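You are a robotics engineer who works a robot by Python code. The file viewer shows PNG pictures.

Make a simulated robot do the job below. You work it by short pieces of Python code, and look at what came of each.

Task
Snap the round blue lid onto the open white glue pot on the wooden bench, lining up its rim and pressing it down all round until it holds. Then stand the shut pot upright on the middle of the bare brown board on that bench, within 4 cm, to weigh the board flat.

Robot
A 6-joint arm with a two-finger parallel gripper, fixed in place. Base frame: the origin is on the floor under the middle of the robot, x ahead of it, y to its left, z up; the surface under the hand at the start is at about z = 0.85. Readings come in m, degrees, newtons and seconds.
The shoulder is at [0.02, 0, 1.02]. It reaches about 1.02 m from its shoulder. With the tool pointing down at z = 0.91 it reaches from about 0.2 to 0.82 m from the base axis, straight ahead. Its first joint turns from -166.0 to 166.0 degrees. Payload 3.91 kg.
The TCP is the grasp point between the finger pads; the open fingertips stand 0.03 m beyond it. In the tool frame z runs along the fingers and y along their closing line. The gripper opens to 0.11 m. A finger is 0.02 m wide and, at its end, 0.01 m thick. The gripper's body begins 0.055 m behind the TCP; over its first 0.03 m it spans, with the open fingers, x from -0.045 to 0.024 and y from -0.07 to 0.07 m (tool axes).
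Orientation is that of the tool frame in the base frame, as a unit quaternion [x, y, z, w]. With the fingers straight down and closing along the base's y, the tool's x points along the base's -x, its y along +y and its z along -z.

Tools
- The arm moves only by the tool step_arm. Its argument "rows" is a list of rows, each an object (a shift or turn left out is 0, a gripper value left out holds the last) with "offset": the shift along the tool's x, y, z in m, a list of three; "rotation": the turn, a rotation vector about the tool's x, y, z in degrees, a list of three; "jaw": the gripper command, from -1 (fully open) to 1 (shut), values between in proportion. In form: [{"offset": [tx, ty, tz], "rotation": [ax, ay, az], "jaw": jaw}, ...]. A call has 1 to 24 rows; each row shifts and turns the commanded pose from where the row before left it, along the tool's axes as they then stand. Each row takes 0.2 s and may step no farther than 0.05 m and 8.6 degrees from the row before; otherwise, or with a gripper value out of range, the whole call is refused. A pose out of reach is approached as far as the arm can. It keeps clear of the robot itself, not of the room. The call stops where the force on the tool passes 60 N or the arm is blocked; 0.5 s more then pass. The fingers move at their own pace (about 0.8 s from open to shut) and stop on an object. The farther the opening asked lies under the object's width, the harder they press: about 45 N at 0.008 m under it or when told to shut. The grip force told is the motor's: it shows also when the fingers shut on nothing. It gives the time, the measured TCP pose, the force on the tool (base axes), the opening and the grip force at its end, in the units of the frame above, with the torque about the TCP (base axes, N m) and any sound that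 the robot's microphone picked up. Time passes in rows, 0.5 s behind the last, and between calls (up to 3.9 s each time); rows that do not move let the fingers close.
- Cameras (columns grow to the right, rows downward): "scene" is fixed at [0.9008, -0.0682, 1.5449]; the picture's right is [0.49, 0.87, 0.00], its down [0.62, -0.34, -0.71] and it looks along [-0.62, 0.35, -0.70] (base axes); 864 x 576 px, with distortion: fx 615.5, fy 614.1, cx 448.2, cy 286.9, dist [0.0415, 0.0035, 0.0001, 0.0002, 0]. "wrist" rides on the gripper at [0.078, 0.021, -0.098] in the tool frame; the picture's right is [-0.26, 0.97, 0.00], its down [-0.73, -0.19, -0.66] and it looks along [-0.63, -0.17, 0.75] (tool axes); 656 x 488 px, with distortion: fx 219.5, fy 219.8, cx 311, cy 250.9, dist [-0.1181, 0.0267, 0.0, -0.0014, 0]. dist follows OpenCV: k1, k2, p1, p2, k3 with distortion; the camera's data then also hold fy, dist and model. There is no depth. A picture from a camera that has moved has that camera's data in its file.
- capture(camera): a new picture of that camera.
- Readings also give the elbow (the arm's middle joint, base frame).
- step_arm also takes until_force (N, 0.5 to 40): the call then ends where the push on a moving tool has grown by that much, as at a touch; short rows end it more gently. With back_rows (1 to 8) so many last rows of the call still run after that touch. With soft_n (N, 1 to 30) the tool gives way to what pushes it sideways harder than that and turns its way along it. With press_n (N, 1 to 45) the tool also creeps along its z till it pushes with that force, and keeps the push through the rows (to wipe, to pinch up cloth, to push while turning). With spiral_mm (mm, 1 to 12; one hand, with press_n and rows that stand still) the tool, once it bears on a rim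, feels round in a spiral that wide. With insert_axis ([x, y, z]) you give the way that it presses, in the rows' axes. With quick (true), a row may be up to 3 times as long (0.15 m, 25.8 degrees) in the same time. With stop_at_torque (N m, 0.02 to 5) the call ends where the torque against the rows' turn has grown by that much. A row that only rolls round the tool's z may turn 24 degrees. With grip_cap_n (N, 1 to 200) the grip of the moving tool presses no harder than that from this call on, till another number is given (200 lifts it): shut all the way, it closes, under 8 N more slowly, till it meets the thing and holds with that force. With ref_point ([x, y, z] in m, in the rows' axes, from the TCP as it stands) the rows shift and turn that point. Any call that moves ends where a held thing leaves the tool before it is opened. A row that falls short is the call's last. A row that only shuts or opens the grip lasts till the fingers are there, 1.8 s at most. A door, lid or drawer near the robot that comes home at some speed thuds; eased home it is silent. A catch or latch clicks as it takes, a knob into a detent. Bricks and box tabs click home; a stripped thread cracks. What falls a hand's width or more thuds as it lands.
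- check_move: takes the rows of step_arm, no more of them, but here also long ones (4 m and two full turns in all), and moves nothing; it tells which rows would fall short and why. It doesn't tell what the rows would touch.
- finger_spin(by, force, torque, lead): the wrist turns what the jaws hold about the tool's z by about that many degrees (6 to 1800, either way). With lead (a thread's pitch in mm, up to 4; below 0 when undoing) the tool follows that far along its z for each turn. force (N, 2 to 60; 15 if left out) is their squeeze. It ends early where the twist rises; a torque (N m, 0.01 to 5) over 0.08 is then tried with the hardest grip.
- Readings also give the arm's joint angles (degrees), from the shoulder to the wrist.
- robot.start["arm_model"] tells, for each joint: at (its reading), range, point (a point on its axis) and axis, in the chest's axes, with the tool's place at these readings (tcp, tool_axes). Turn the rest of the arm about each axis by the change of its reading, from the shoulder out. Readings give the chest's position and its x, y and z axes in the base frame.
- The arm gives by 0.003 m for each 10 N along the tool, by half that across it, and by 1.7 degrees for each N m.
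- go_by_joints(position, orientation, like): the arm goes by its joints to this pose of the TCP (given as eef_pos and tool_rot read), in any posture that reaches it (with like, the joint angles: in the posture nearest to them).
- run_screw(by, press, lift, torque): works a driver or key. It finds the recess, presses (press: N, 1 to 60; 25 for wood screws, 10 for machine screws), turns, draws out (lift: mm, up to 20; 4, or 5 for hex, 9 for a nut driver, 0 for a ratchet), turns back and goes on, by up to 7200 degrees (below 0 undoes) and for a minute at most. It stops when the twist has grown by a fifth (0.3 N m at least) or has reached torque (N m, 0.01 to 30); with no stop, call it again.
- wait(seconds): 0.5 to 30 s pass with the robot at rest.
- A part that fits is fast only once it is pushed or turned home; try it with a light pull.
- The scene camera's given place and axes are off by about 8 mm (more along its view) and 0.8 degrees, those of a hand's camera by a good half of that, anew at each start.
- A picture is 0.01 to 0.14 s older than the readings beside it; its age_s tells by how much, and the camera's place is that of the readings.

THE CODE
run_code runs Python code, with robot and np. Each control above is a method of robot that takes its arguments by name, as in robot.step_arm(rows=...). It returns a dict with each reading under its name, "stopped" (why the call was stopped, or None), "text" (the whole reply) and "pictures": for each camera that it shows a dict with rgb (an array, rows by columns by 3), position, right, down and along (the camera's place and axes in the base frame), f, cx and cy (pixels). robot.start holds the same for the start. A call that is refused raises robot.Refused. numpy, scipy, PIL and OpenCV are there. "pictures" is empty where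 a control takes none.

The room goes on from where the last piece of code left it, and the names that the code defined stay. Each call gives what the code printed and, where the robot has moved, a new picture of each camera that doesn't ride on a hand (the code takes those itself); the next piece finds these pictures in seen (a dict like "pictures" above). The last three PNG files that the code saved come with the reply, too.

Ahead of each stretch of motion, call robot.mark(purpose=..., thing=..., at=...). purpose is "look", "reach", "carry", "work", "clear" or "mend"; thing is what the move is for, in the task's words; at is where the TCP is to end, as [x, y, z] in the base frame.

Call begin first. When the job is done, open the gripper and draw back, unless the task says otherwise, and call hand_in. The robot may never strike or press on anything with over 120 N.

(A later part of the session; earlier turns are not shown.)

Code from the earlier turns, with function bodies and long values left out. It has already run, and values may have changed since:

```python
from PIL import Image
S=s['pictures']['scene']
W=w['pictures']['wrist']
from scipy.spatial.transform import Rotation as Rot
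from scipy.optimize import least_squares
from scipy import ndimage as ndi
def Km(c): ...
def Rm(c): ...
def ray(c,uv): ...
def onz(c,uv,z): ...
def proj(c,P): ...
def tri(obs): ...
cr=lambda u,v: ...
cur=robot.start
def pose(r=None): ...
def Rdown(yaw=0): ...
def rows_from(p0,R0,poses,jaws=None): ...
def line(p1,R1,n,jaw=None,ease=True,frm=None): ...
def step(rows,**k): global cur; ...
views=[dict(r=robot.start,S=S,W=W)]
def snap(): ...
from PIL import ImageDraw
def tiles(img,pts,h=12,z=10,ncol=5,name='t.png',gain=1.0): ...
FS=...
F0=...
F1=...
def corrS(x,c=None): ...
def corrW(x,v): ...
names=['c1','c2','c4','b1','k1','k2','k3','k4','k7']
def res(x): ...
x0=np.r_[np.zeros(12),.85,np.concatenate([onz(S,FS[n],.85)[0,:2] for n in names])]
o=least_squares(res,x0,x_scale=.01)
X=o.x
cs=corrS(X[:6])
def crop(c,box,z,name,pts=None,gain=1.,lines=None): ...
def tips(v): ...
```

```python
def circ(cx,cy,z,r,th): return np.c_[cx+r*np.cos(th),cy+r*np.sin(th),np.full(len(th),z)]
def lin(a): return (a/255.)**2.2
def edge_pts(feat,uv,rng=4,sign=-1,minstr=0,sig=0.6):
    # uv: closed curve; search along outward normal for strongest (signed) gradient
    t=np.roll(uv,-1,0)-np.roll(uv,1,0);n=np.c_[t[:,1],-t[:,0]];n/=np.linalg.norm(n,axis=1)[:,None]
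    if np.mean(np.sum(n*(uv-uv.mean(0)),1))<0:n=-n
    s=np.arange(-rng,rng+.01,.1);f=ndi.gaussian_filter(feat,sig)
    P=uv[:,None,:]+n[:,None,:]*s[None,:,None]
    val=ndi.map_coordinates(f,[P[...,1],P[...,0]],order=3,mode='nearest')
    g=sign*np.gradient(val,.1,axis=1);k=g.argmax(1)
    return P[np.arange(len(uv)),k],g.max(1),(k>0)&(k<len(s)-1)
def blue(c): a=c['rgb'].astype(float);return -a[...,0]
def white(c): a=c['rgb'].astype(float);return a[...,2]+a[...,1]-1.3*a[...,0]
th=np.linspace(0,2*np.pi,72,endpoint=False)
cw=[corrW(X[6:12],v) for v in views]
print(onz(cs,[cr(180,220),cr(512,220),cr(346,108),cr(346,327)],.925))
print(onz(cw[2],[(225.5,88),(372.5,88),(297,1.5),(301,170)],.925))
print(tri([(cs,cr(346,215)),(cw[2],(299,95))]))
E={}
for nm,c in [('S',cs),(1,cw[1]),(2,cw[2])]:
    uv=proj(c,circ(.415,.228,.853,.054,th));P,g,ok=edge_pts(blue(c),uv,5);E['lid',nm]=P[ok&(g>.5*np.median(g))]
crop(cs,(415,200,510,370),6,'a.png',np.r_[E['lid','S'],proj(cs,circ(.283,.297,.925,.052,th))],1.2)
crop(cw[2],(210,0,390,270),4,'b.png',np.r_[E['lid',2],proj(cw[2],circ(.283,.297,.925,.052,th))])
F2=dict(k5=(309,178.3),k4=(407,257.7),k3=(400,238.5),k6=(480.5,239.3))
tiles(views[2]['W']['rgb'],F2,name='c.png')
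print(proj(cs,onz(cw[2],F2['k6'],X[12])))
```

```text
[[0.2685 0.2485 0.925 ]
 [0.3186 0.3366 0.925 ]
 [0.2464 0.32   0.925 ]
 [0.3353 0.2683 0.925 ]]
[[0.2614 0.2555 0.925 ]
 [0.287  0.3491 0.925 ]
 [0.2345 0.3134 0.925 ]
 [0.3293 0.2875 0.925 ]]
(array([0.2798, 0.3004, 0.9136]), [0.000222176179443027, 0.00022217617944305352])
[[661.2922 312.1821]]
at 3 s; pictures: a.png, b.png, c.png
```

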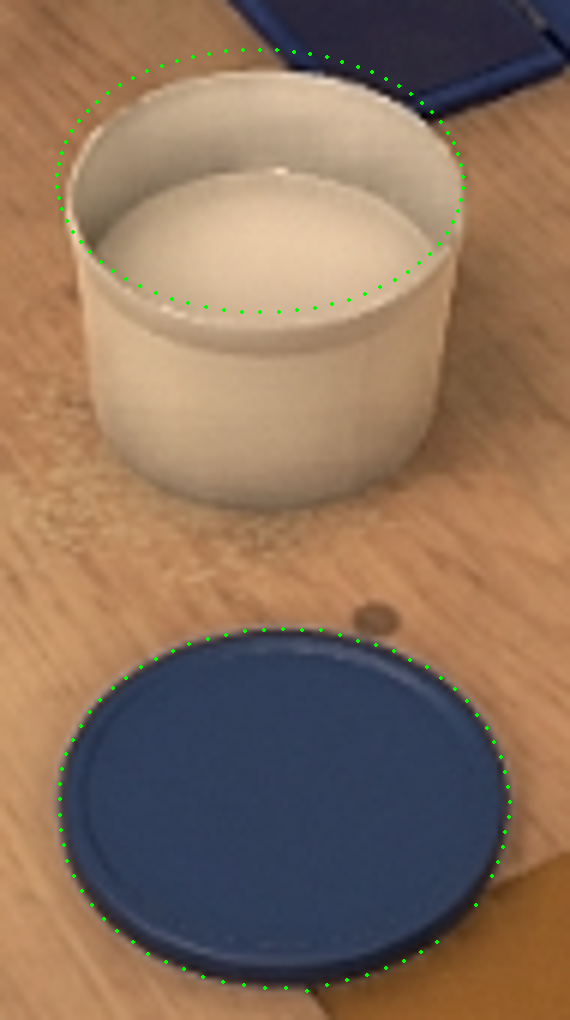

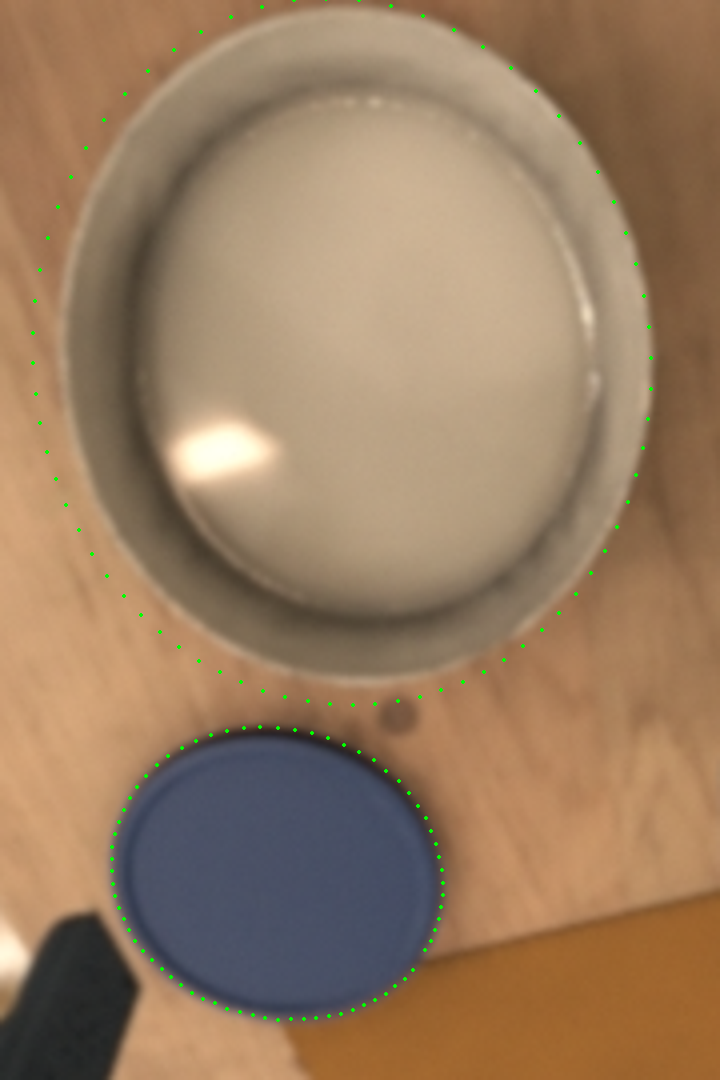

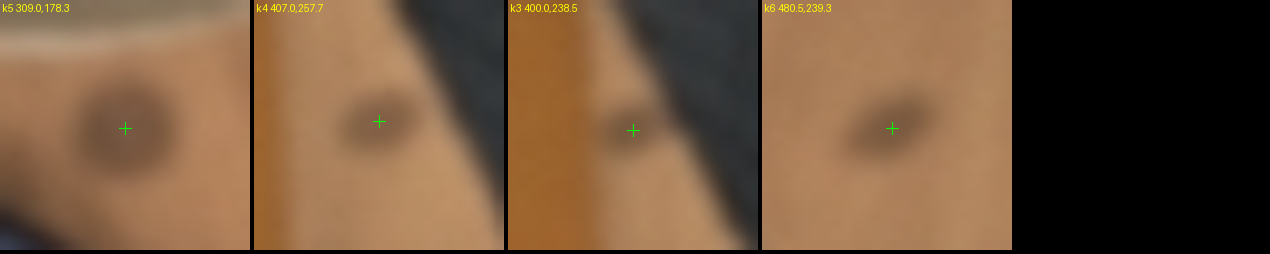

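```python
views[2]['F']=dict(k5=(309.1,178.3),k4=(407.1,257.8),k3=(400,238.5))
names=['c1','c2','c4','b1','k1','k2','k3','k4','k5','k7']
def seg_edge(feat,a,b,n=10,rng=3,sig=.5):
    a=np.array(a,float);b=np.array(b,float);uv=a+(b-a)*np.linspace(0,1,n)[:,None];t=(b-a)/np.linalg.norm(b-a);nn=np.array([t[1],-t[0]])
    s=np.arange(-rng,rng+.01,.05);P=uv[:,None]+nn*s[None,:,None];val=ndi.map_coordinates(ndi.gaussian_filter(feat,sig),[P[...,1],P[...,0]],order=3)
    k=np.abs(np.gradient(val,axis=1)).argmax(1);return P[np.arange(n),k]
f2=blue(views[2]['W'])
FE={('tip',-1):seg_edge(f2,(236,231.5),(242,242),6),('far',-1):seg_edge(f2,(242.3,252),(224.5,305),12),
    ('tip',1):seg_edge(f2,(391.3,194),(391.8,210),6),('far',1):seg_edge(f2,(398,226),(421,270),12)}
# pot rim
for nm,c in [('S',cs),(0,cw[0]),(1,cw[1]),(2,cw[2])]:
    uv=proj(c,circ(.280,.301,.916,.051,th));P,g,ok=edge_pts(white(c),uv,5 if nm==2 else 3,sig=.7)
    d=c['position'][:2]-[.28,.301];far=(np.c_[np.cos(th),np.sin(th)]@d)<0.045
    m=ok&far&(g>.4*np.median(g))
    if nm==0:m&=~((P[:,0]>218)&(P[:,0]<256)&(P[:,1]>226))
    if nm==1:m&=P[:,1]<211
    E['pot',nm]=P[m]
P=E['lid',1];E['lid',1]=P[(P[:,0]>247)&(P[:,1]>220)]
# gripper screws in scene pictures
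def darkspot(c,uv,h=2):
    g=ndi.gaussian_filter(c['rgb'].astype(float).sum(2),.8);u,v=uv
    uu,vv=np.meshgrid(np.arange(u-h,u+h,.05),np.arange(v-h,v+h,.05));val=ndi.map_coordinates(g,[vv,uu],order=3);k=val.argmin();return np.array([uu.flat[k],vv.flat[k]])
G={0:[darkspot(views[0]['S'],(460+a/8-.5,b/8-.5)) for a,b in[(413,229),(516,200),(861,108)]],1:[darkspot(views[1]['S'],(430+a/8-.5,60+b/8-.5)) for a,b in[(381,494),(490,459),(852,347)]]}
p,R=pose(views[1]['r']);g0=[]
for uv in G[1]:
    d=ray(cs,uv)[0];t=(p[0]+.024-cs['position'][0])/d[0];g0.append(R.inv().apply(cs['position']+t*d-p))
print(np.array(g0));p,R=pose(views[2]['r']);G[2]=[darkspot(views[2]['S'],uv) for uv in proj(cs,p+R.apply(g0))]
crop(views[2]['S'],(415,140,545,290),7,'a.png',G[2],1.5)
crop(cw[2],(210,0,440,320),4,'b.png',np.vstack([E['pot',2]]+list(FE.values())))
crop(cs,(415,200,510,290),6,'c1.png',E['pot','S']);crop(cw[1],(210,115,320,275),5,'c2.png',np.r_[E['pot',1],E['lid',1]]);crop(cw[0],(195,170,285,260),5,'c3.png',E['pot',0])
def hcat(fs,name):
    ims=[Image.open(f) for f in fs];o=Image.new('RGB',(sum(i.width for i in ims),max(i.height for i in ims)));x=0
    for i in ims:o.paste(i,(x,0));x+=i.width
    o.save(name)
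    import os
    for f in fs: os.remove(f)
hcat(['c1.png','c2.png','c3.png'],'c.png')
```

```text
[[-0.0241 -0.0464 -0.0603]
 [-0.0242 -0.0256 -0.0608]
 [-0.0243  0.0455 -0.0609]]
at 3 s; pictures: a.png, b.png, c.png
```

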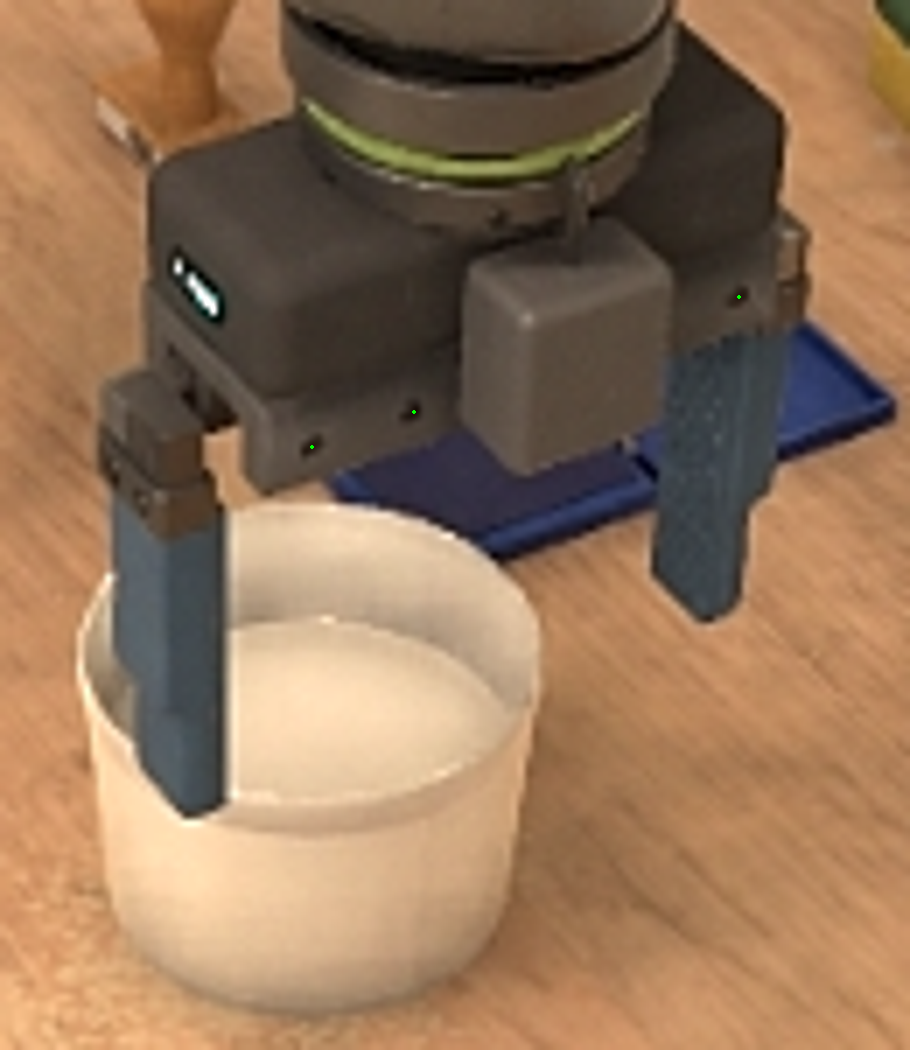

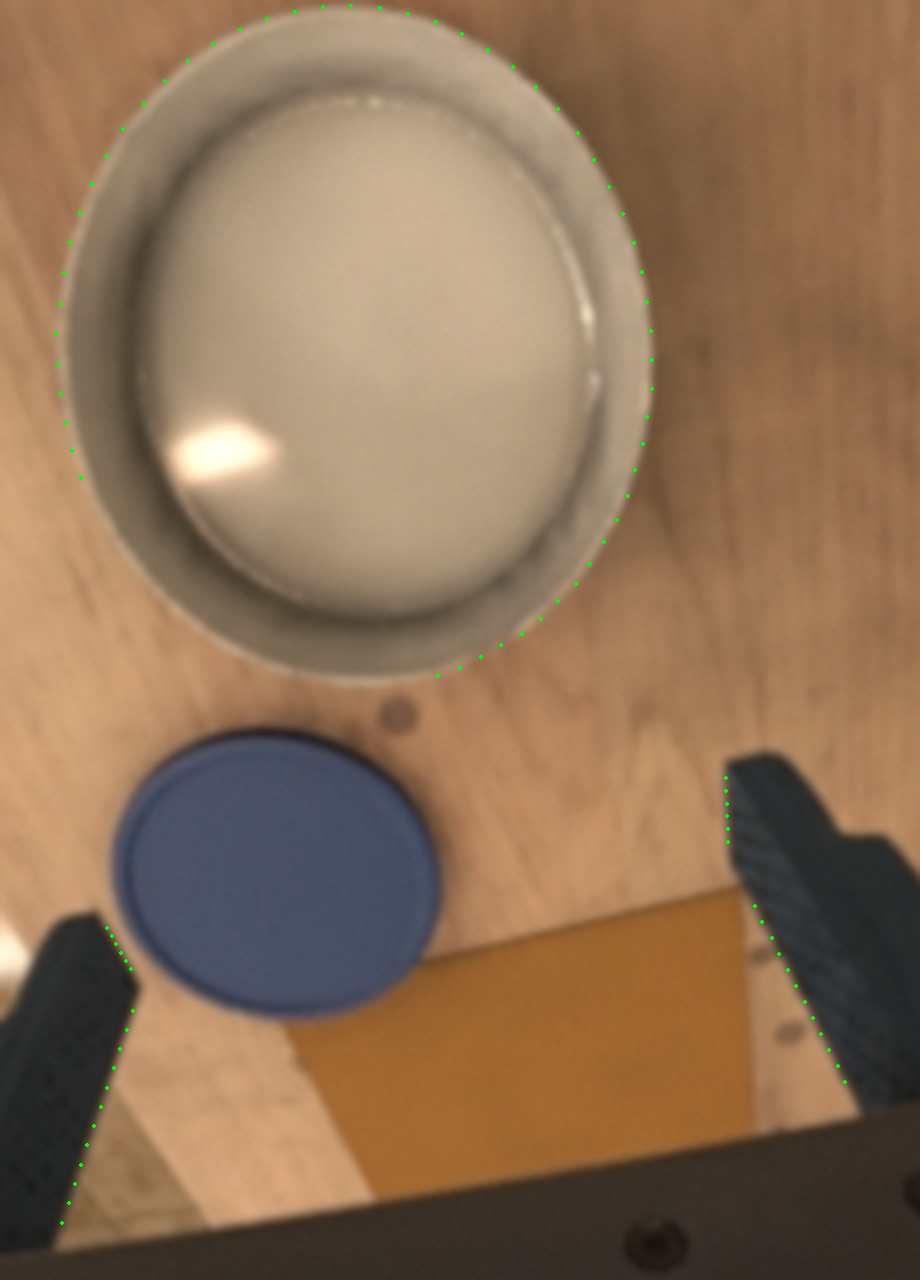

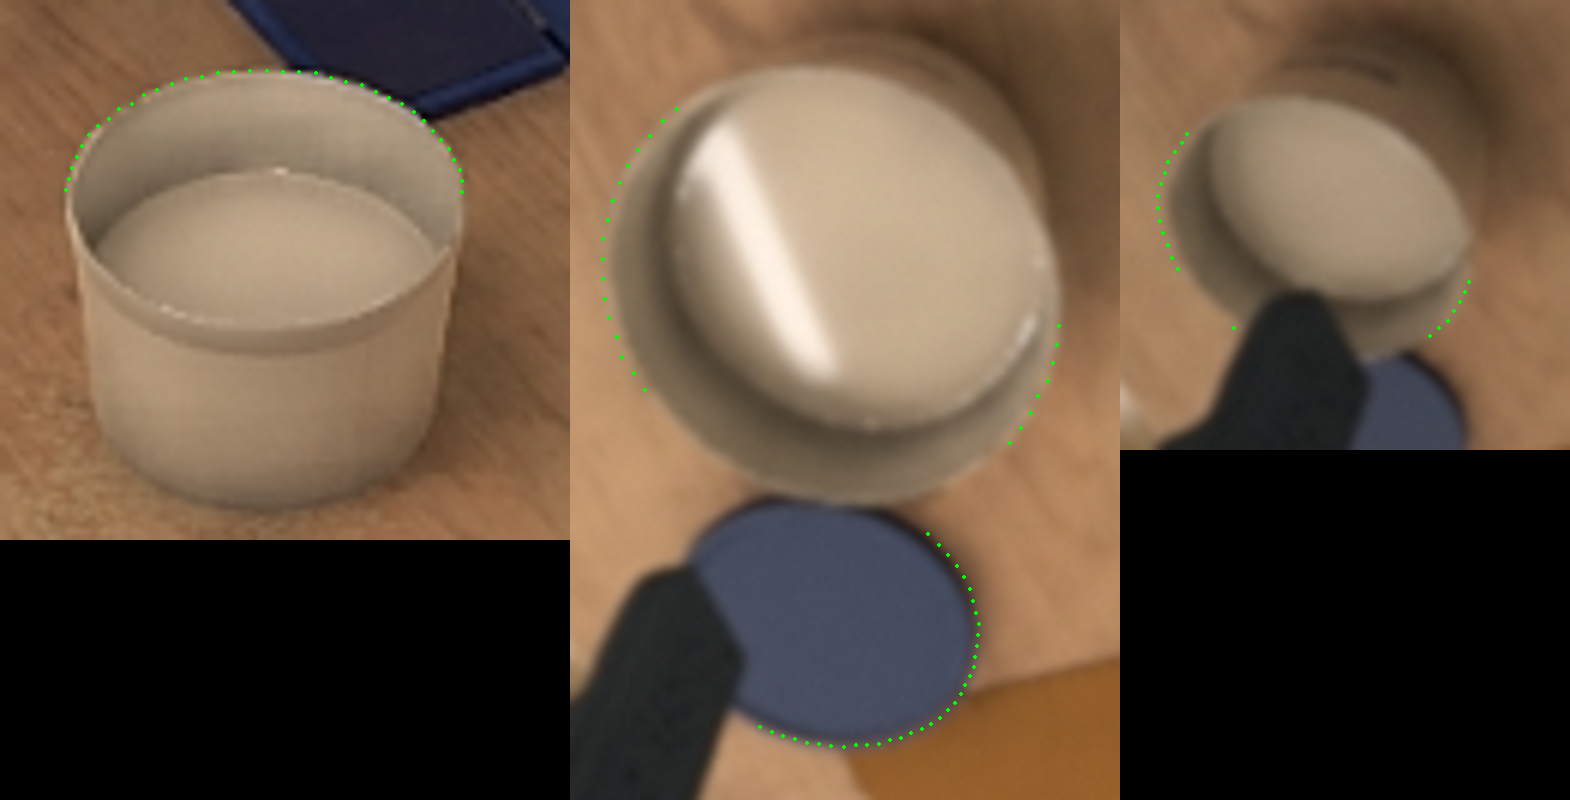

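```python
def white(c): a=c['rgb'].astype(float)+1;return 100*(a[...,2]+a[...,1])/a[...,0]
for nm,c in [('S',cs),(0,cw[0]),(1,cw[1]),(2,cw[2])]:
    uv=proj(c,circ(.280,.301,.916,.051,th));P,g,ok=edge_pts(white(c) if nm!='S' else c['rgb'][...,1].astype(float),uv,5 if nm==2 else 3,sig=.7 if nm!='S' else .3)
    d=c['position'][:2]-[.28,.301];far=(np.c_[np.cos(th),np.sin(th)]@d)<0.045
    m=ok&far&(g>.4*np.median(g))
    if nm==0:m&=~((P[:,0]>216)&(P[:,0]<256)&(P[:,1]>226))
    if nm==1:m&=P[:,1]<209
    E['pot',nm]=P[m]
# near rim, wrist views 0/1: bright glue vs darker outside
GW=[darkspot(views[2]['W'],uv,2) for uv in [(175,337.5),(223,332),(374,311),(444.5,298.5)]]
tiles(views[2]['W']['rgb'],{str(i):g for i,g in enumerate(GW)},name='c.png',gain=3)
print(GW)
crop(cw[2],(210,0,440,320),4,'b.png',np.vstack([E['pot',2]]))
crop(cs,(415,200,510,290),6,'c1.png',E['pot','S']);crop(cw[1],(210,115,320,275),5,'c2.png',np.r_[E['pot',1],E['lid',1]]);crop(cw[0],(195,170,285,260),5,'c3.png',E['pot',0])
hcat(['c1.png','c2.png','c3.png'],'a.png')
```

```text
[array([176.45, 336.35]), array([222.4, 331.9]), array([373.25, 310.4 ]), array([443.4 , 297.35])]
at 3 s; pictures: c.png, b.png, a.png
```

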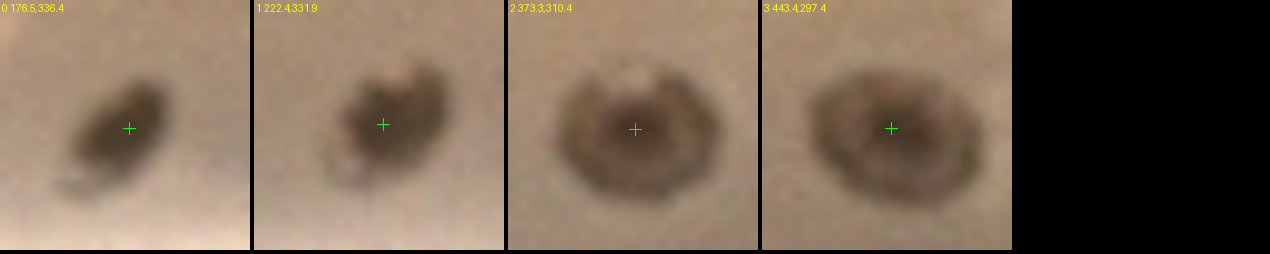

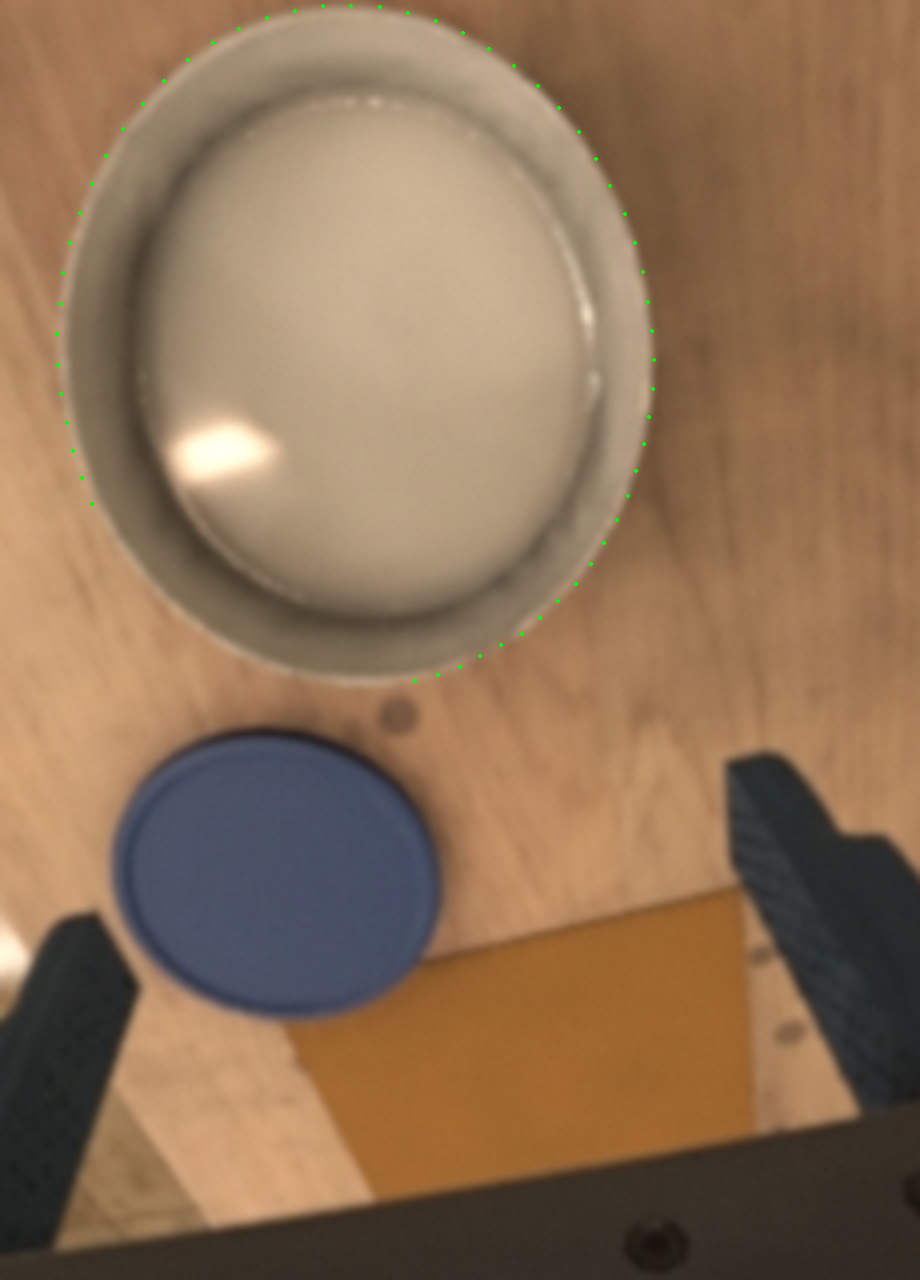

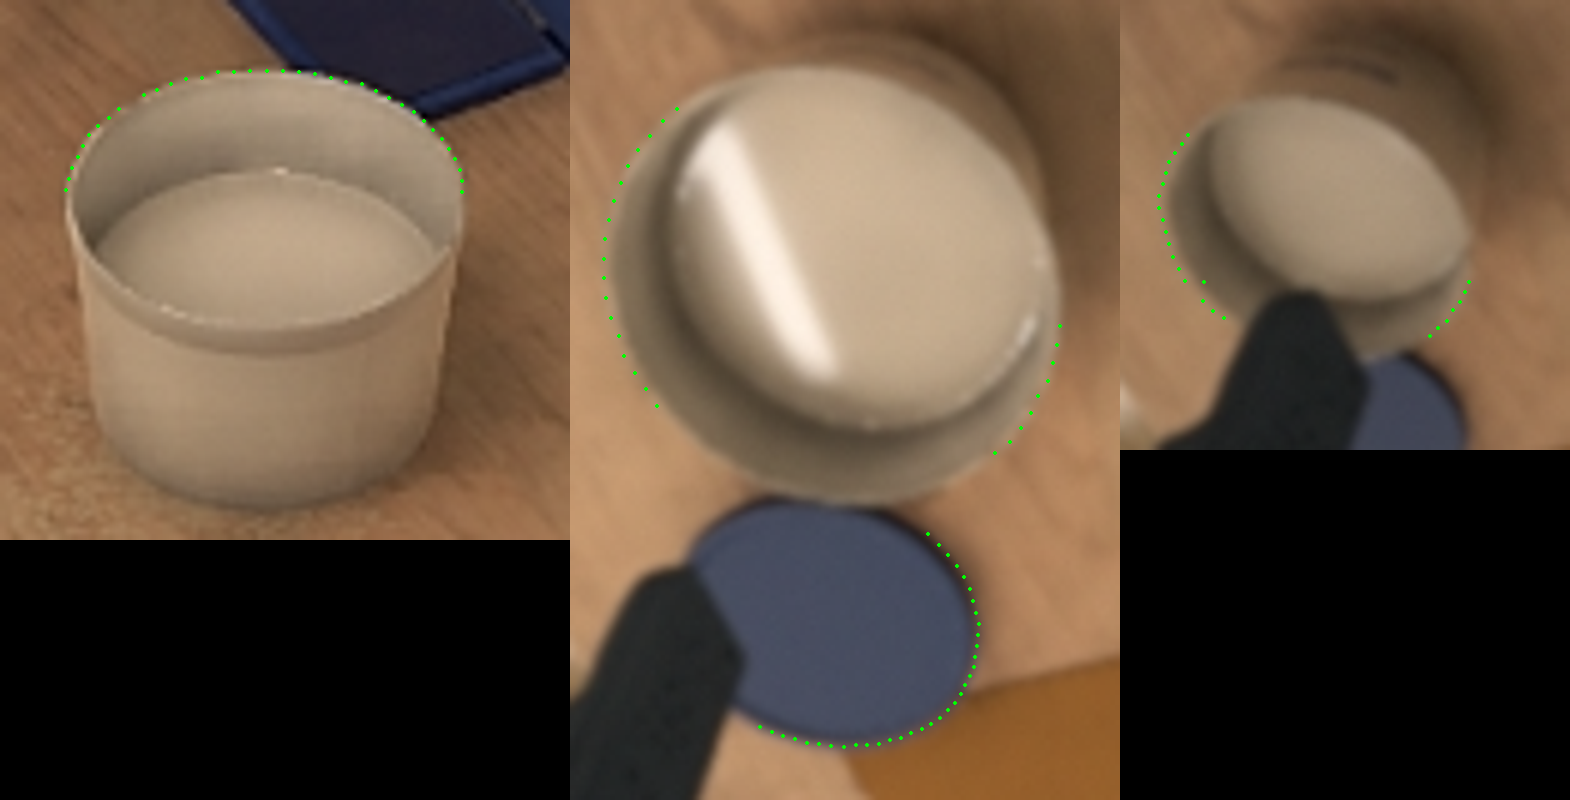

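```python
GW=np.array([(174.8,337.5),(222.7,332.2),(373.6,310.7),(443.9,298.3)])
# wrist camera in the tool frame (nominal)
def wrist_in_tool():
    ps=[];Ms=[]
    for v in views[:3]:
        p,R=pose(v['r']);ps.append(R.inv().apply(v['W']['position']-p));Ms.append(R.inv().apply(Rm(v['W'])))
    U,_,Vt=np.linalg.svd(np.mean(Ms,0));return np.mean(ps,0),U@Vt,ps
wp,wM,ps=wrist_in_tool();print(wp,np.array(ps))
def vpose(v):  # finer tool pose from camera data
    R=Rot.from_matrix(Rm(v['W']).T@wM);return np.array(v['r']['eef_pos']),R
class Par:
    def __init__(s):s.i={};s.x=[];s.sd=[]
    def add(s,n,v,sd=np.inf):
        v=np.atleast_1d(v).astype(float);s.i[n]=slice(len(s.x),len(s.x)+len(v));s.x+=list(v);s.sd+=list(np.broadcast_to(sd,v.shape))
    def d(s,x):return {n:x[i] for n,i in s.i.items()}
def wcam(D,p=np.zeros(3),R=Rot.identity(),base=None):
    c=dict(base or W);M=R.apply(Rot.from_rotvec(D['w'][3:]).apply(wM));c['position']=p+R.apply(wp+D['w'][:3]);c['right'],c['down'],c['along']=M;return c
def tpose(D,i):
    p,R=vpose(views[i]);d=D.get(('v',i),np.zeros(6));return p+d[:3],Rot.from_rotvec(d[3:])*R
def cyl_res(c,uv,cx,cy,r,z0,z1):
    a=onz(c,uv,z0)[:,:2]-[cx,cy];b=onz(c,uv,z1+1e-7)[:,:2]-[cx,cy];d=b-a
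    t=np.clip(-(a*d).sum(1)/(d*d).sum(1),0,1);return np.linalg.norm(a+d*t[:,None],axis=1)-r
def line_res(c,uv,P,dirn):
    n=np.cross(P-c['position'],dirn);n/=np.linalg.norm(n);return ray(c,uv)@n*c['f']
ZT=(.85,.004)
def solve(verbose=True):
    A=Par();rad=np.radians
    A.add('s',np.zeros(6),[.009]*3+[rad(.8)]*3);A.add('w',np.zeros(6),[.004]*3+[rad(.5)]*3);A.add('zt',*ZT)
    used=[i for i,v in enumerate(views) if 'F' in v]
    for i in used:A.add(('v',i),np.zeros(6),[.0005]*3+[rad(.15)]*3)
    for n in names:A.add(n,onz(cs,FS[n],.847)[0,:2])
    A.add('lid',[.415,.228,.054,.008],[9,9,9,.004]);A.add('pot',[.28,.301,.051,.916]);A.add('g',[.024,.046,.0255,-.061],[.003,1,1,1]);A.add('f',[.009,.03],[.001,.001])
    x0=np.array(A.x);sd=np.array(A.sd)
    def rs(x,out=False):
        D=A.d(x);r={'prior':(x-x0)/sd};c=corrS(D['s']);zt=D['zt'][0]
        P={n:np.r_[D[n],zt+(.001 if n[0]=='b' else 0)] for n in names}
        r['FS']=((proj(c,[P[n] for n in names])-[FS[n] for n in names])/.3).ravel();C={'S':c}
        gx,g1,g2,gz=D['g']
        for i in used:
            p,R=tpose(D,i);C[i]=wcam(D,p,R);F=views[i]['F']
            if F:r['F',i]=((proj(C[i],[P[n] for n in F])-list(F.values()))/.35).ravel()
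            if i in G:r['G',i]=((proj(c,p+R.apply([[-gx,-g1,gz],[-gx,-g2,gz],[-gx,g1,gz]]))-G[i])/.3).ravel()
        ct=wcam(D);r['GW']=((proj(ct,[[gx,y,gz] for y in(-g1,-g2,g2,g1)])-GW)/.8).ravel()
        for (k,s),uv in FE.items():
            r['FE',k,s]=line_res(ct,uv,np.array([-D['f'][0],s*.055,D['f'][1]]),[1,0,0] if k=='tip' else [0,0,1])/1.0
        for (k,i),uv in E.items():
            cc=C[i];q=D[k];pp=np.linalg.norm(cc['position']-[q[0],q[1],.88])/cc['f']
            r['E',k,i]=(cyl_res(cc,uv,*q[:3],zt+.0005,zt+q[3]) if k=='lid' else cyl_res(cc,uv,*q[:3],q[3]-.005,q[3]))/pp/(.8 if i=='S' else 1.2)
        return r if out else np.concatenate(list(r.values()))
    o=least_squares(rs,x0,x_scale=.01,loss='soft_l1',f_scale=1.5);D=A.d(o.x);SD=A.d(np.sqrt(np.diag(np.linalg.inv(o.jac.T@o.jac))))
    if verbose:
        for k in D:
            if k not in names:print(k,D[k],'+-',SD[k])
        print({k:(round(float(np.mean(v)),2),round(float(np.sqrt(np.mean(v**2))),2)) for k,v in rs(o.x,True).items()})
    return D
D=solve()
```

```text
[ 0.0768  0.0213 -0.0975] [[ 0.0774  0.0221 -0.0973]
 [ 0.0763  0.0209 -0.0975]
 [ 0.0768  0.0209 -0.0976]]
s [ 0.0009 -0.0009 -0.0099 -0.008  -0.0095 -0.007 ] +- [0.0023 0.0025 0.0024 0.0018 0.0016 0.0027]
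w [ 0.004   0.0002 -0.0014 -0.0037  0.003   0.0019] +- [0.0005 0.0003 0.0011 0.0017 0.0025 0.0025]
zt [0.8495] +- [0.0015]
('v', 0) [ 0.0002 -0.     -0.0002  0.0002  0.0006 -0.0001] +- [0.0004 0.0004 0.0004 0.0017 0.0019 0.0017]
('v', 1) [-0.0004 -0.0004  0.0004  0.0019 -0.0007 -0.0002] +- [0.0004 0.0004 0.0004 0.0017 0.0018 0.0017]
('v', 2) [ 0.0002  0.0005 -0.0001  0.002   0.0016 -0.0001] +- [0.0004 0.0005 0.0004 0.0019 0.0022 0.0019]
lid [0.4095 0.2304 0.0535 0.0084] +- [0.0007 0.0008 0.0002 0.0005]
pot [0.2803 0.2998 0.0509 0.921 ] +- [0.0006 0.0006 0.0003 0.0014]
g [ 0.023   0.0457  0.0251 -0.0621] +- [0.0005 0.0002 0.0002 0.0011]
f [0.0085 0.0299] +- [0.0005 0.0009]
{'prior': (-0.01, 0.37), 'FS': (-0.06, 0.59), ('F', 0): (0.11, 0.64), ('G', 0): (-0.14, 0.41), ('F', 1): (0.09, 0.38), ('G', 1): (0.17, 0.44), ('F', 2): (0.31, 0.36), ('G', 2): (-0.12, 0.38), 'GW': (0.03, 0.34), ('FE', 'tip', -1): (0.12, 0.13), ('FE', 'far', -1): (0.01, 0.09), ('FE', 'tip', 1): (0.27, 0.28), ('FE', 'far', 1): (0.1, 0.15), ('E', 'lid', 'S'): (-0.06, 0.35), ('E', 'lid', 1): (0.02, 0.16), ('E', 'lid', 2): (0.06, 0.23), ('E', 'pot', 'S'): (0.02, 0.27), ('E', 'pot', 0): (0.17, 0.5), ('E', 'pot', 1): (-0.03, 0.18), ('E', 'pot', 2): (-0.04, 0.14)}
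at 3 s; pictures: none, as the robot has not moved
```

```python
print(wM)
am=robot.start['arm_model']
def fk(q):
    T=np.array(am['tcp']);M=Rot.from_matrix(np.array(am['tool_axes']).T)
    for j in range(6,-1,-1):
        if j==2: continue
        Q=Rot.from_rotvec(np.array(am['axis'][j])*np.radians(q[j]-am['at'][j]));o=np.array(am['point'][j]);T=o+Q.apply(T-o);M=Q*M
    return T+[0,0,1.02],M
def err(R):return (R*Rdown(0).inv()).as_rotvec(degrees=True)
for i,v in enumerate(views):
    p,R=pose(v['r']);R2=vpose(v)[1];p3,R3=fk(v['r']['joint angles']);p4,R4=tpose(D,i)
    print(i,'read',p,err(R),'\n  cam ',v['W']['position']-R2.apply(wp),err(R2),'\n  fk  ',p3,err(R3),'\n  ba  ',p4,err(R4))
```

```text
[[-0.2601  0.9656  0.0012]
 [-0.7296 -0.1957 -0.6552]
 [-0.6324 -0.1713  0.7554]]
0 read [0.2084 0.4509 1.1299] [ 0.1146 -0.2292  0.1146] 
  cam  [0.2079 0.4517 1.1297] [ 0.09   -0.2341  0.13  ] 
  fk   [0.2084 0.4516 1.1299] [ 0.0576 -0.1303 -0.0918] 
  ba   [0.2086 0.4509 1.1297] [ 0.1019 -0.1986  0.1226]
1 read [0.2844 0.3557 1.0589] [ 0.1146 -0.2292  0.1146] 
  cam  [0.2847 0.3553 1.0587] [ 0.101  -0.0869  0.1243] 
  fk   [0.2841 0.3555 1.0591] [ 0.083  -0.061  -0.0079] 
  ba   [0.284  0.3553 1.0593] [ 0.2095 -0.1257  0.1156]
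2 read [0.3494 0.29   0.9972] [-0.3438  0.2292  0.1146] 
  cam  [0.3496 0.2896 0.9975] [-0.3057  0.0917  0.0899] 
  fk   [0.3502 0.291  0.9968] [-0.1961  0.2233 -0.0078] 
  ba   [0.3496 0.2905 0.9971] [-0.1934  0.1817  0.0839]
at 3 s; pictures: none, as the robot has not moved
```

```python
def best(r=None):
    r=r or cur;p,R=pose(r);p3,R3=fk(r['joint angles']);return .55*p+.45*(p3-[0.0001,0.0004,0]),Rot.concatenate([R,R3]).mean()
robot.mark(purpose='reach',thing='round blue lid',at=[0.4095,0.2304,0.882])
step(line([0.4095,0.2304,0.896],Rdown(0),7,frm=best())+[{}]); i=snap()
p,R=best();print(p,err(R))
c=wcam(D,p,R,views[i]['W'])
crop(c,(200,120,440,310),5,'b.png',proj(c,circ(*D['lid'][:2],D['zt'][0]+D['lid'][3],D['lid'][2])))
crop(views[i]['S'],(400,240,530,380),7,'a.png',gain=1.4)
```

```text
time: 5.2
eef_pos: [0.4103, 0.2307, 0.8953]
tool_rot: [0.005, 1.0, 0.003, -0.001]
contact_force: [-1.0, -0.2, 0.0]
moment: [0.01, -0.01, 0.0]
opening: 0.11
grasp_force: 0.0
joint angles: [-30.5, 30.0, 0.0, 103.6, 0.3, 46.5, 30.9]
joints allow a turn about the tool's z of: [140.0, -200.0]

[0.4099 0.2303 0.8957] [ 0.2408  0.1549 -0.5937]
Traceback (most recent call last):
  File "code12", line 8, in <module>
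    crop(c,(200,120,440,310),5,'b.png',proj(c,circ(*D['lid'][:2],D['zt'][0]+D['lid'][3],D['lid'][2])))
                                              ~~~~^^^^^^^^^^^^^^^^^^^^^^^^^^^^^^^^^^^^^^^^^^^^^^^^^^
TypeError: circ() missing 1 required positional argument: 'th'
at 5 s; pictures: scene, w3.png
```

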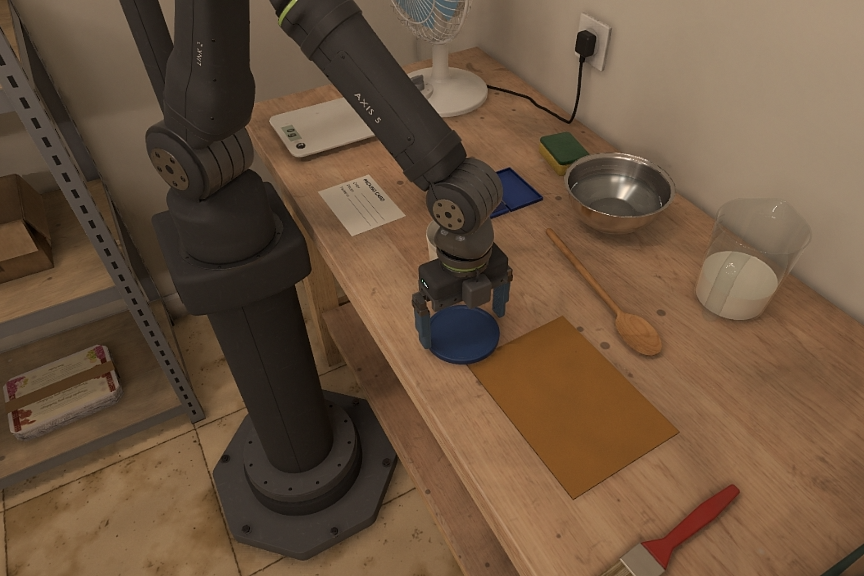

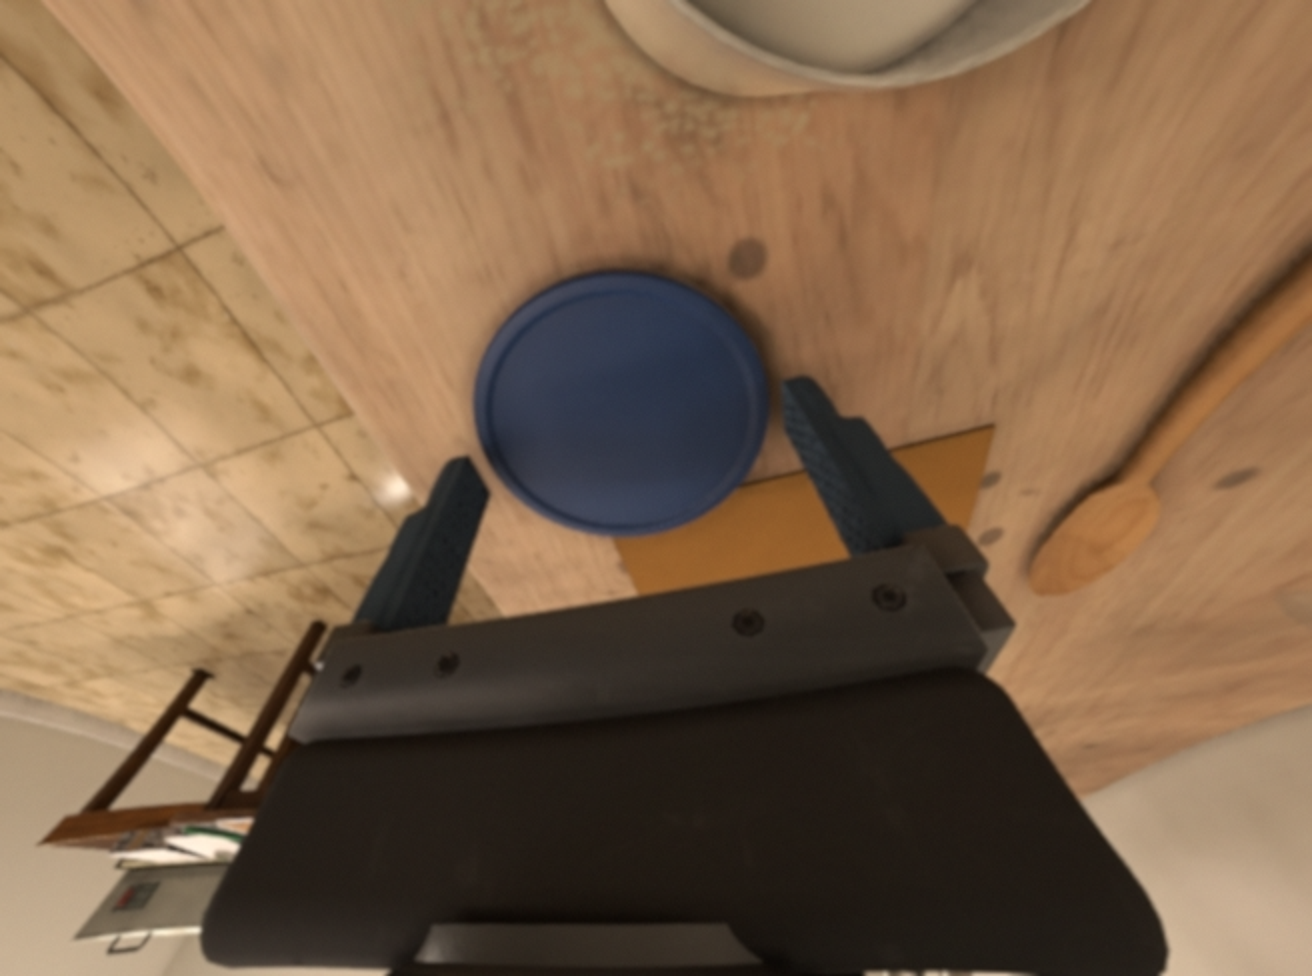

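```python
i=3;cs=corrS(D['s']);c=wcam(D,*best(),views[3]['W'])
uv=proj(c,circ(*D['lid'][:2],.855,D['lid'][2],th));P,g,ok=edge_pts(blue(c),uv,5);E['lid',3]=P[ok&(g>.5*np.median(g))]
views[3]['F']=dict(k5=(373.2,128.6),b1=(497.2,211.5),k4=(495,267.5))
def screws(i):
    p,R=vpose(views[i]);gx,g1,g2,gz=D['g'];return [darkspot(views[i]['S'],uv) for uv in proj(cs,p+R.apply([[-gx,-g1,gz],[-gx,-g2,gz],[-gx,g1,gz]]))]
G[3]=screws(3)
D=solve();p,R=tpose(D,3);c=wcam(D,p,R,views[3]['W']);cs=corrS(D['s'])
print('tool',p,err(R),'lid top in tool',R.inv().apply(np.r_[D['lid'][:2],D['zt'][0]+D['lid'][3]]-p))
tiles(views[3]['W']['rgb'],views[3]['F'],name='c.png')
crop(c,(200,120,440,310),5,'b.png',np.r_[proj(c,circ(*D['lid'][:2],D['zt'][0]+D['lid'][3],D['lid'][2],th))],1.3)
crop(views[3]['S'],(400,240,530,380),7,'a.png',G[3],gain=1.4)
```

```text
s [ 0.0046 -0.0017 -0.0067 -0.0088 -0.0106 -0.0051] +- [0.0019 0.002  0.0021 0.0016 0.0016 0.0023]
w [ 0.004   0.0001 -0.0016 -0.0041  0.004   0.001 ] +- [0.0004 0.0003 0.0011 0.0016 0.0023 0.0022]
zt [0.8477] +- [0.0013]
('v', 0) [ 0.0001  0.0001 -0.      0.0004  0.0011  0.0004] +- [0.0004 0.0004 0.0004 0.0016 0.0019 0.0017]
('v', 1) [-0.0002 -0.0005  0.0001  0.0014 -0.0009  0.0007] +- [0.0004 0.0004 0.0003 0.0016 0.0018 0.0016]
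('v', 2) [ 0.0007  0.0003 -0.0005  0.0016  0.002   0.0011] +- [0.0004 0.0003 0.0004 0.0018 0.0022 0.0019]
('v', 3) [-0.0004  0.      0.0005  0.0015 -0.0006 -0.002 ] +- [0.0005 0.0004 0.0005 0.0018 0.0023 0.0021]
lid [0.4106 0.23   0.0538 0.0088] +- [0.0006 0.0005 0.0002 0.0004]
pot [0.2806 0.2995 0.0512 0.9198] +- [0.0005 0.0004 0.0003 0.0013]
g [ 0.023   0.0458  0.0251 -0.0623] +- [0.0004 0.0002 0.0002 0.0011]
f [0.0084 0.0298] +- [0.0004 0.001 ]
{'prior': (-0.0, 0.44), 'FS': (-0.08, 0.68), ('F', 0): (0.12, 0.71), ('G', 0): (-0.12, 0.41), ('F', 1): (0.06, 0.32), ('G', 1): (0.09, 0.35), ('F', 2): (0.15, 0.27), ('G', 2): (-0.3, 0.57), ('F', 3): (0.39, 0.6), ('G', 3): (0.21, 0.47), 'GW': (0.11, 0.44), ('FE', 'tip', -1): (0.11, 0.13), ('FE', 'far', -1): (0.04, 0.11), ('FE', 'tip', 1): (0.32, 0.32), ('FE', 'far', 1): (0.16, 0.19), ('E', 'lid', 'S'): (-0.12, 0.41), ('E', 'lid', 1): (-0.05, 0.17), ('E', 'lid', 2): (-0.01, 0.21), ('E', 'pot', 'S'): (0.02, 0.28), ('E', 'pot', 0): (0.14, 0.49), ('E', 'pot', 1): (-0.05, 0.19), ('E', 'pot', 2): (-0.03, 0.14), ('E', 'lid', 3): (0.13, 0.5)}
tool [0.4099 0.2307 0.8958] [ 0.259   0.0024 -0.5023] lid top in tool [-0.0007 -0.0009  0.0393]
at 5 s; pictures: c.png, b.png, a.png
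```

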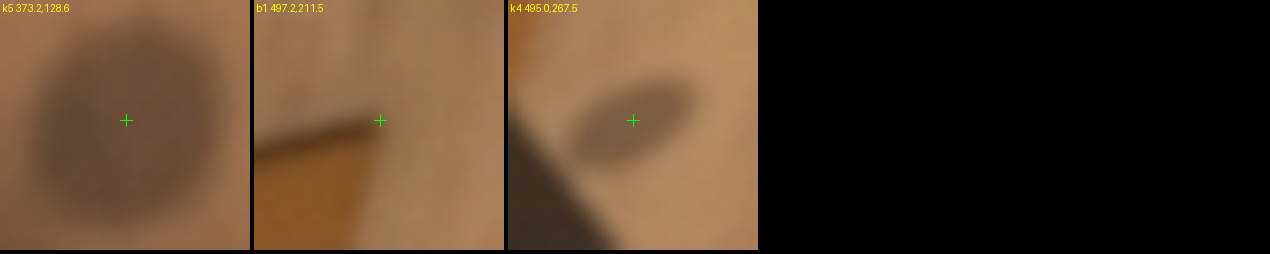

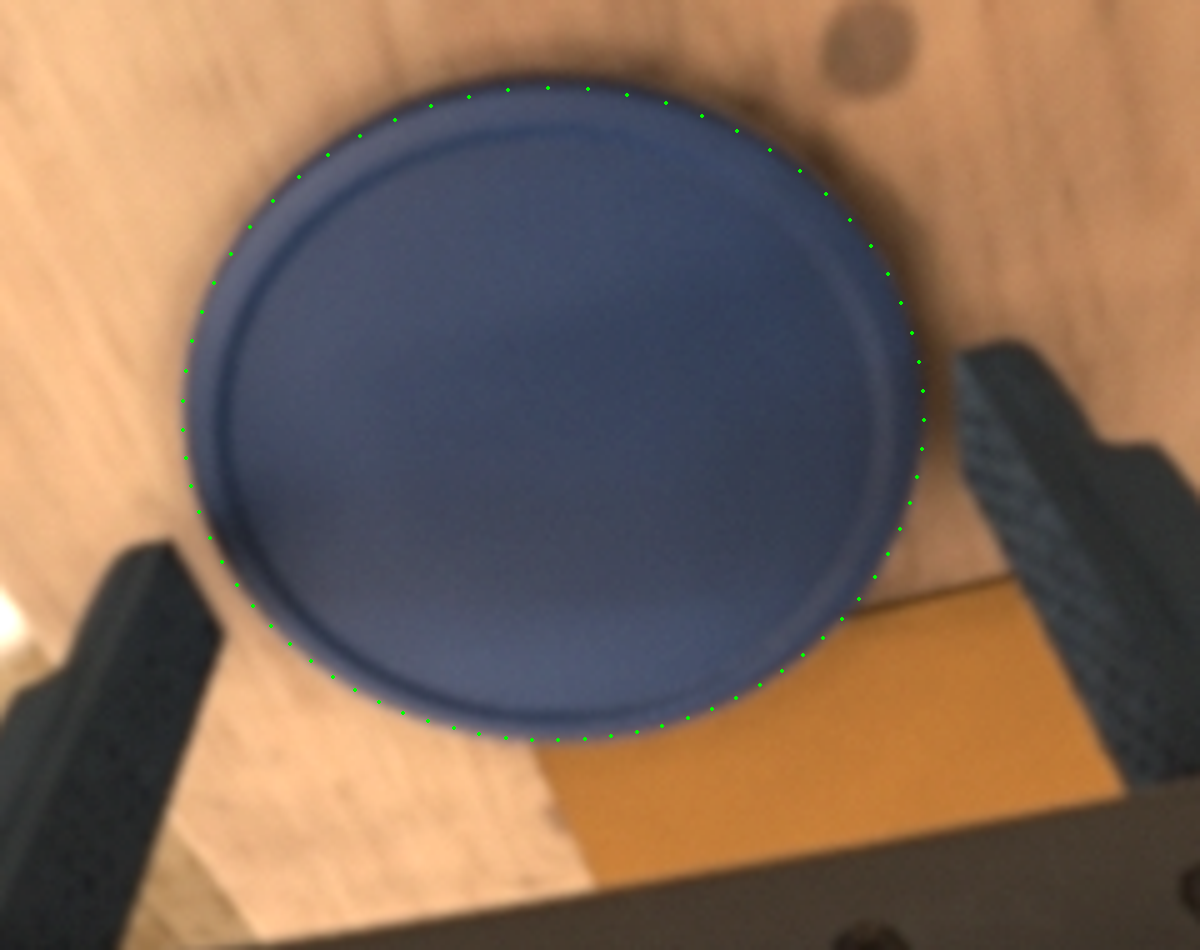

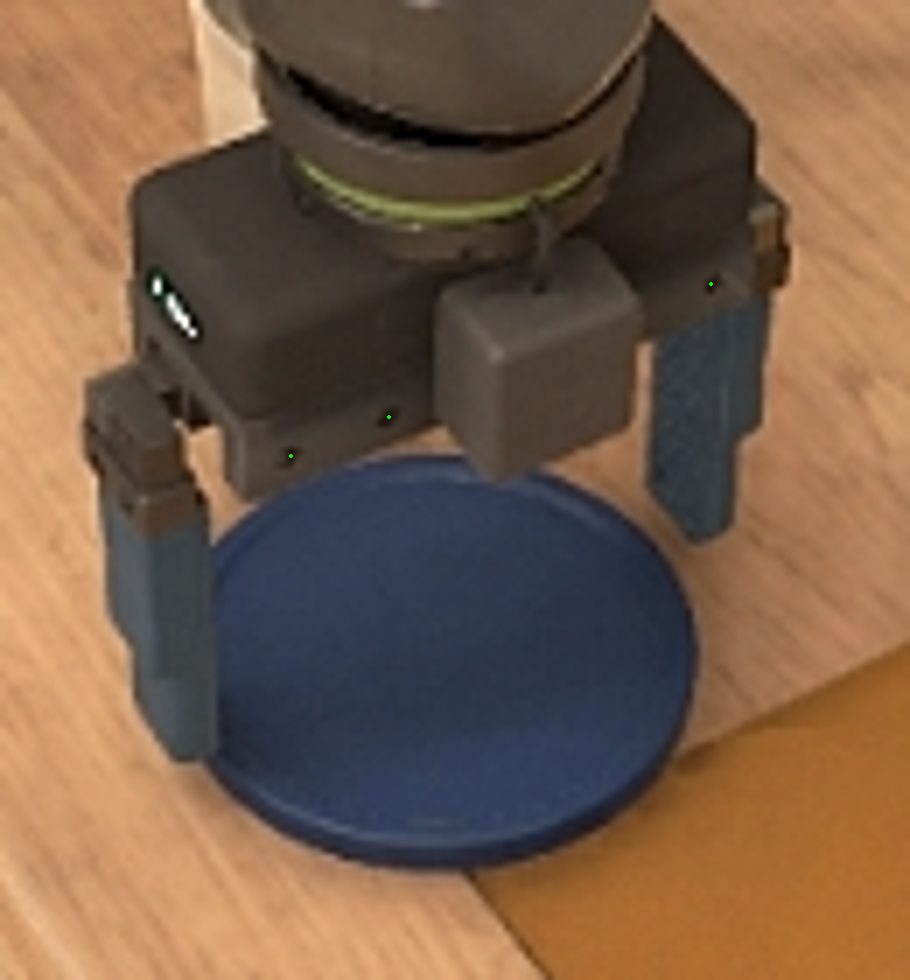

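```python
robot.mark(purpose='reach',thing='round blue lid',at=[0.4106,0.2300,0.8795])
step([{'offset':[-.0005,-.0007,.004]},{'offset':[-.0002,-.0002,.004]},{'offset':[0,0,.003]},{'offset':[0,0,.003]},{'offset':[0,0,.002]}],until_force=4); i=snap()
p,R=best();print(p,err(R))
c=wcam(D,p,R,views[i]['W'])
crop(c,(200,120,440,310),5,'b.png',proj(c,circ(*D['lid'][:2],D['zt'][0]+D['lid'][3],D['lid'][2],th)),1.3)
crop(views[i]['S'],(400,240,530,380),7,'a.png',gain=1.4)
```

```text
time: 6.5
eef_pos: [0.4105, 0.2293, 0.8911]
tool_rot: [0.005, 1.0, 0.001, -0.001]
contact_force: [-0.4, 0.0, 0.4]
moment: [-0.09, 0.0, 0.02]
opening: 0.11
grasp_force: 0.0
joint angles: [-30.5, 30.7, 0.0, 103.8, 0.1, 45.6, 31.0]
joints allow a turn about the tool's z of: [140.0, -200.0]
stopped in row 4: the force on the tool changed by as much as was asked; the commanded pose now lies on the row's line, as far along as the tool got

[0.4101 0.2294 0.8905] [ 0.0633  0.1176 -0.5754]
at 6 s; pictures: scene, w4.png, b.png, a.png
```

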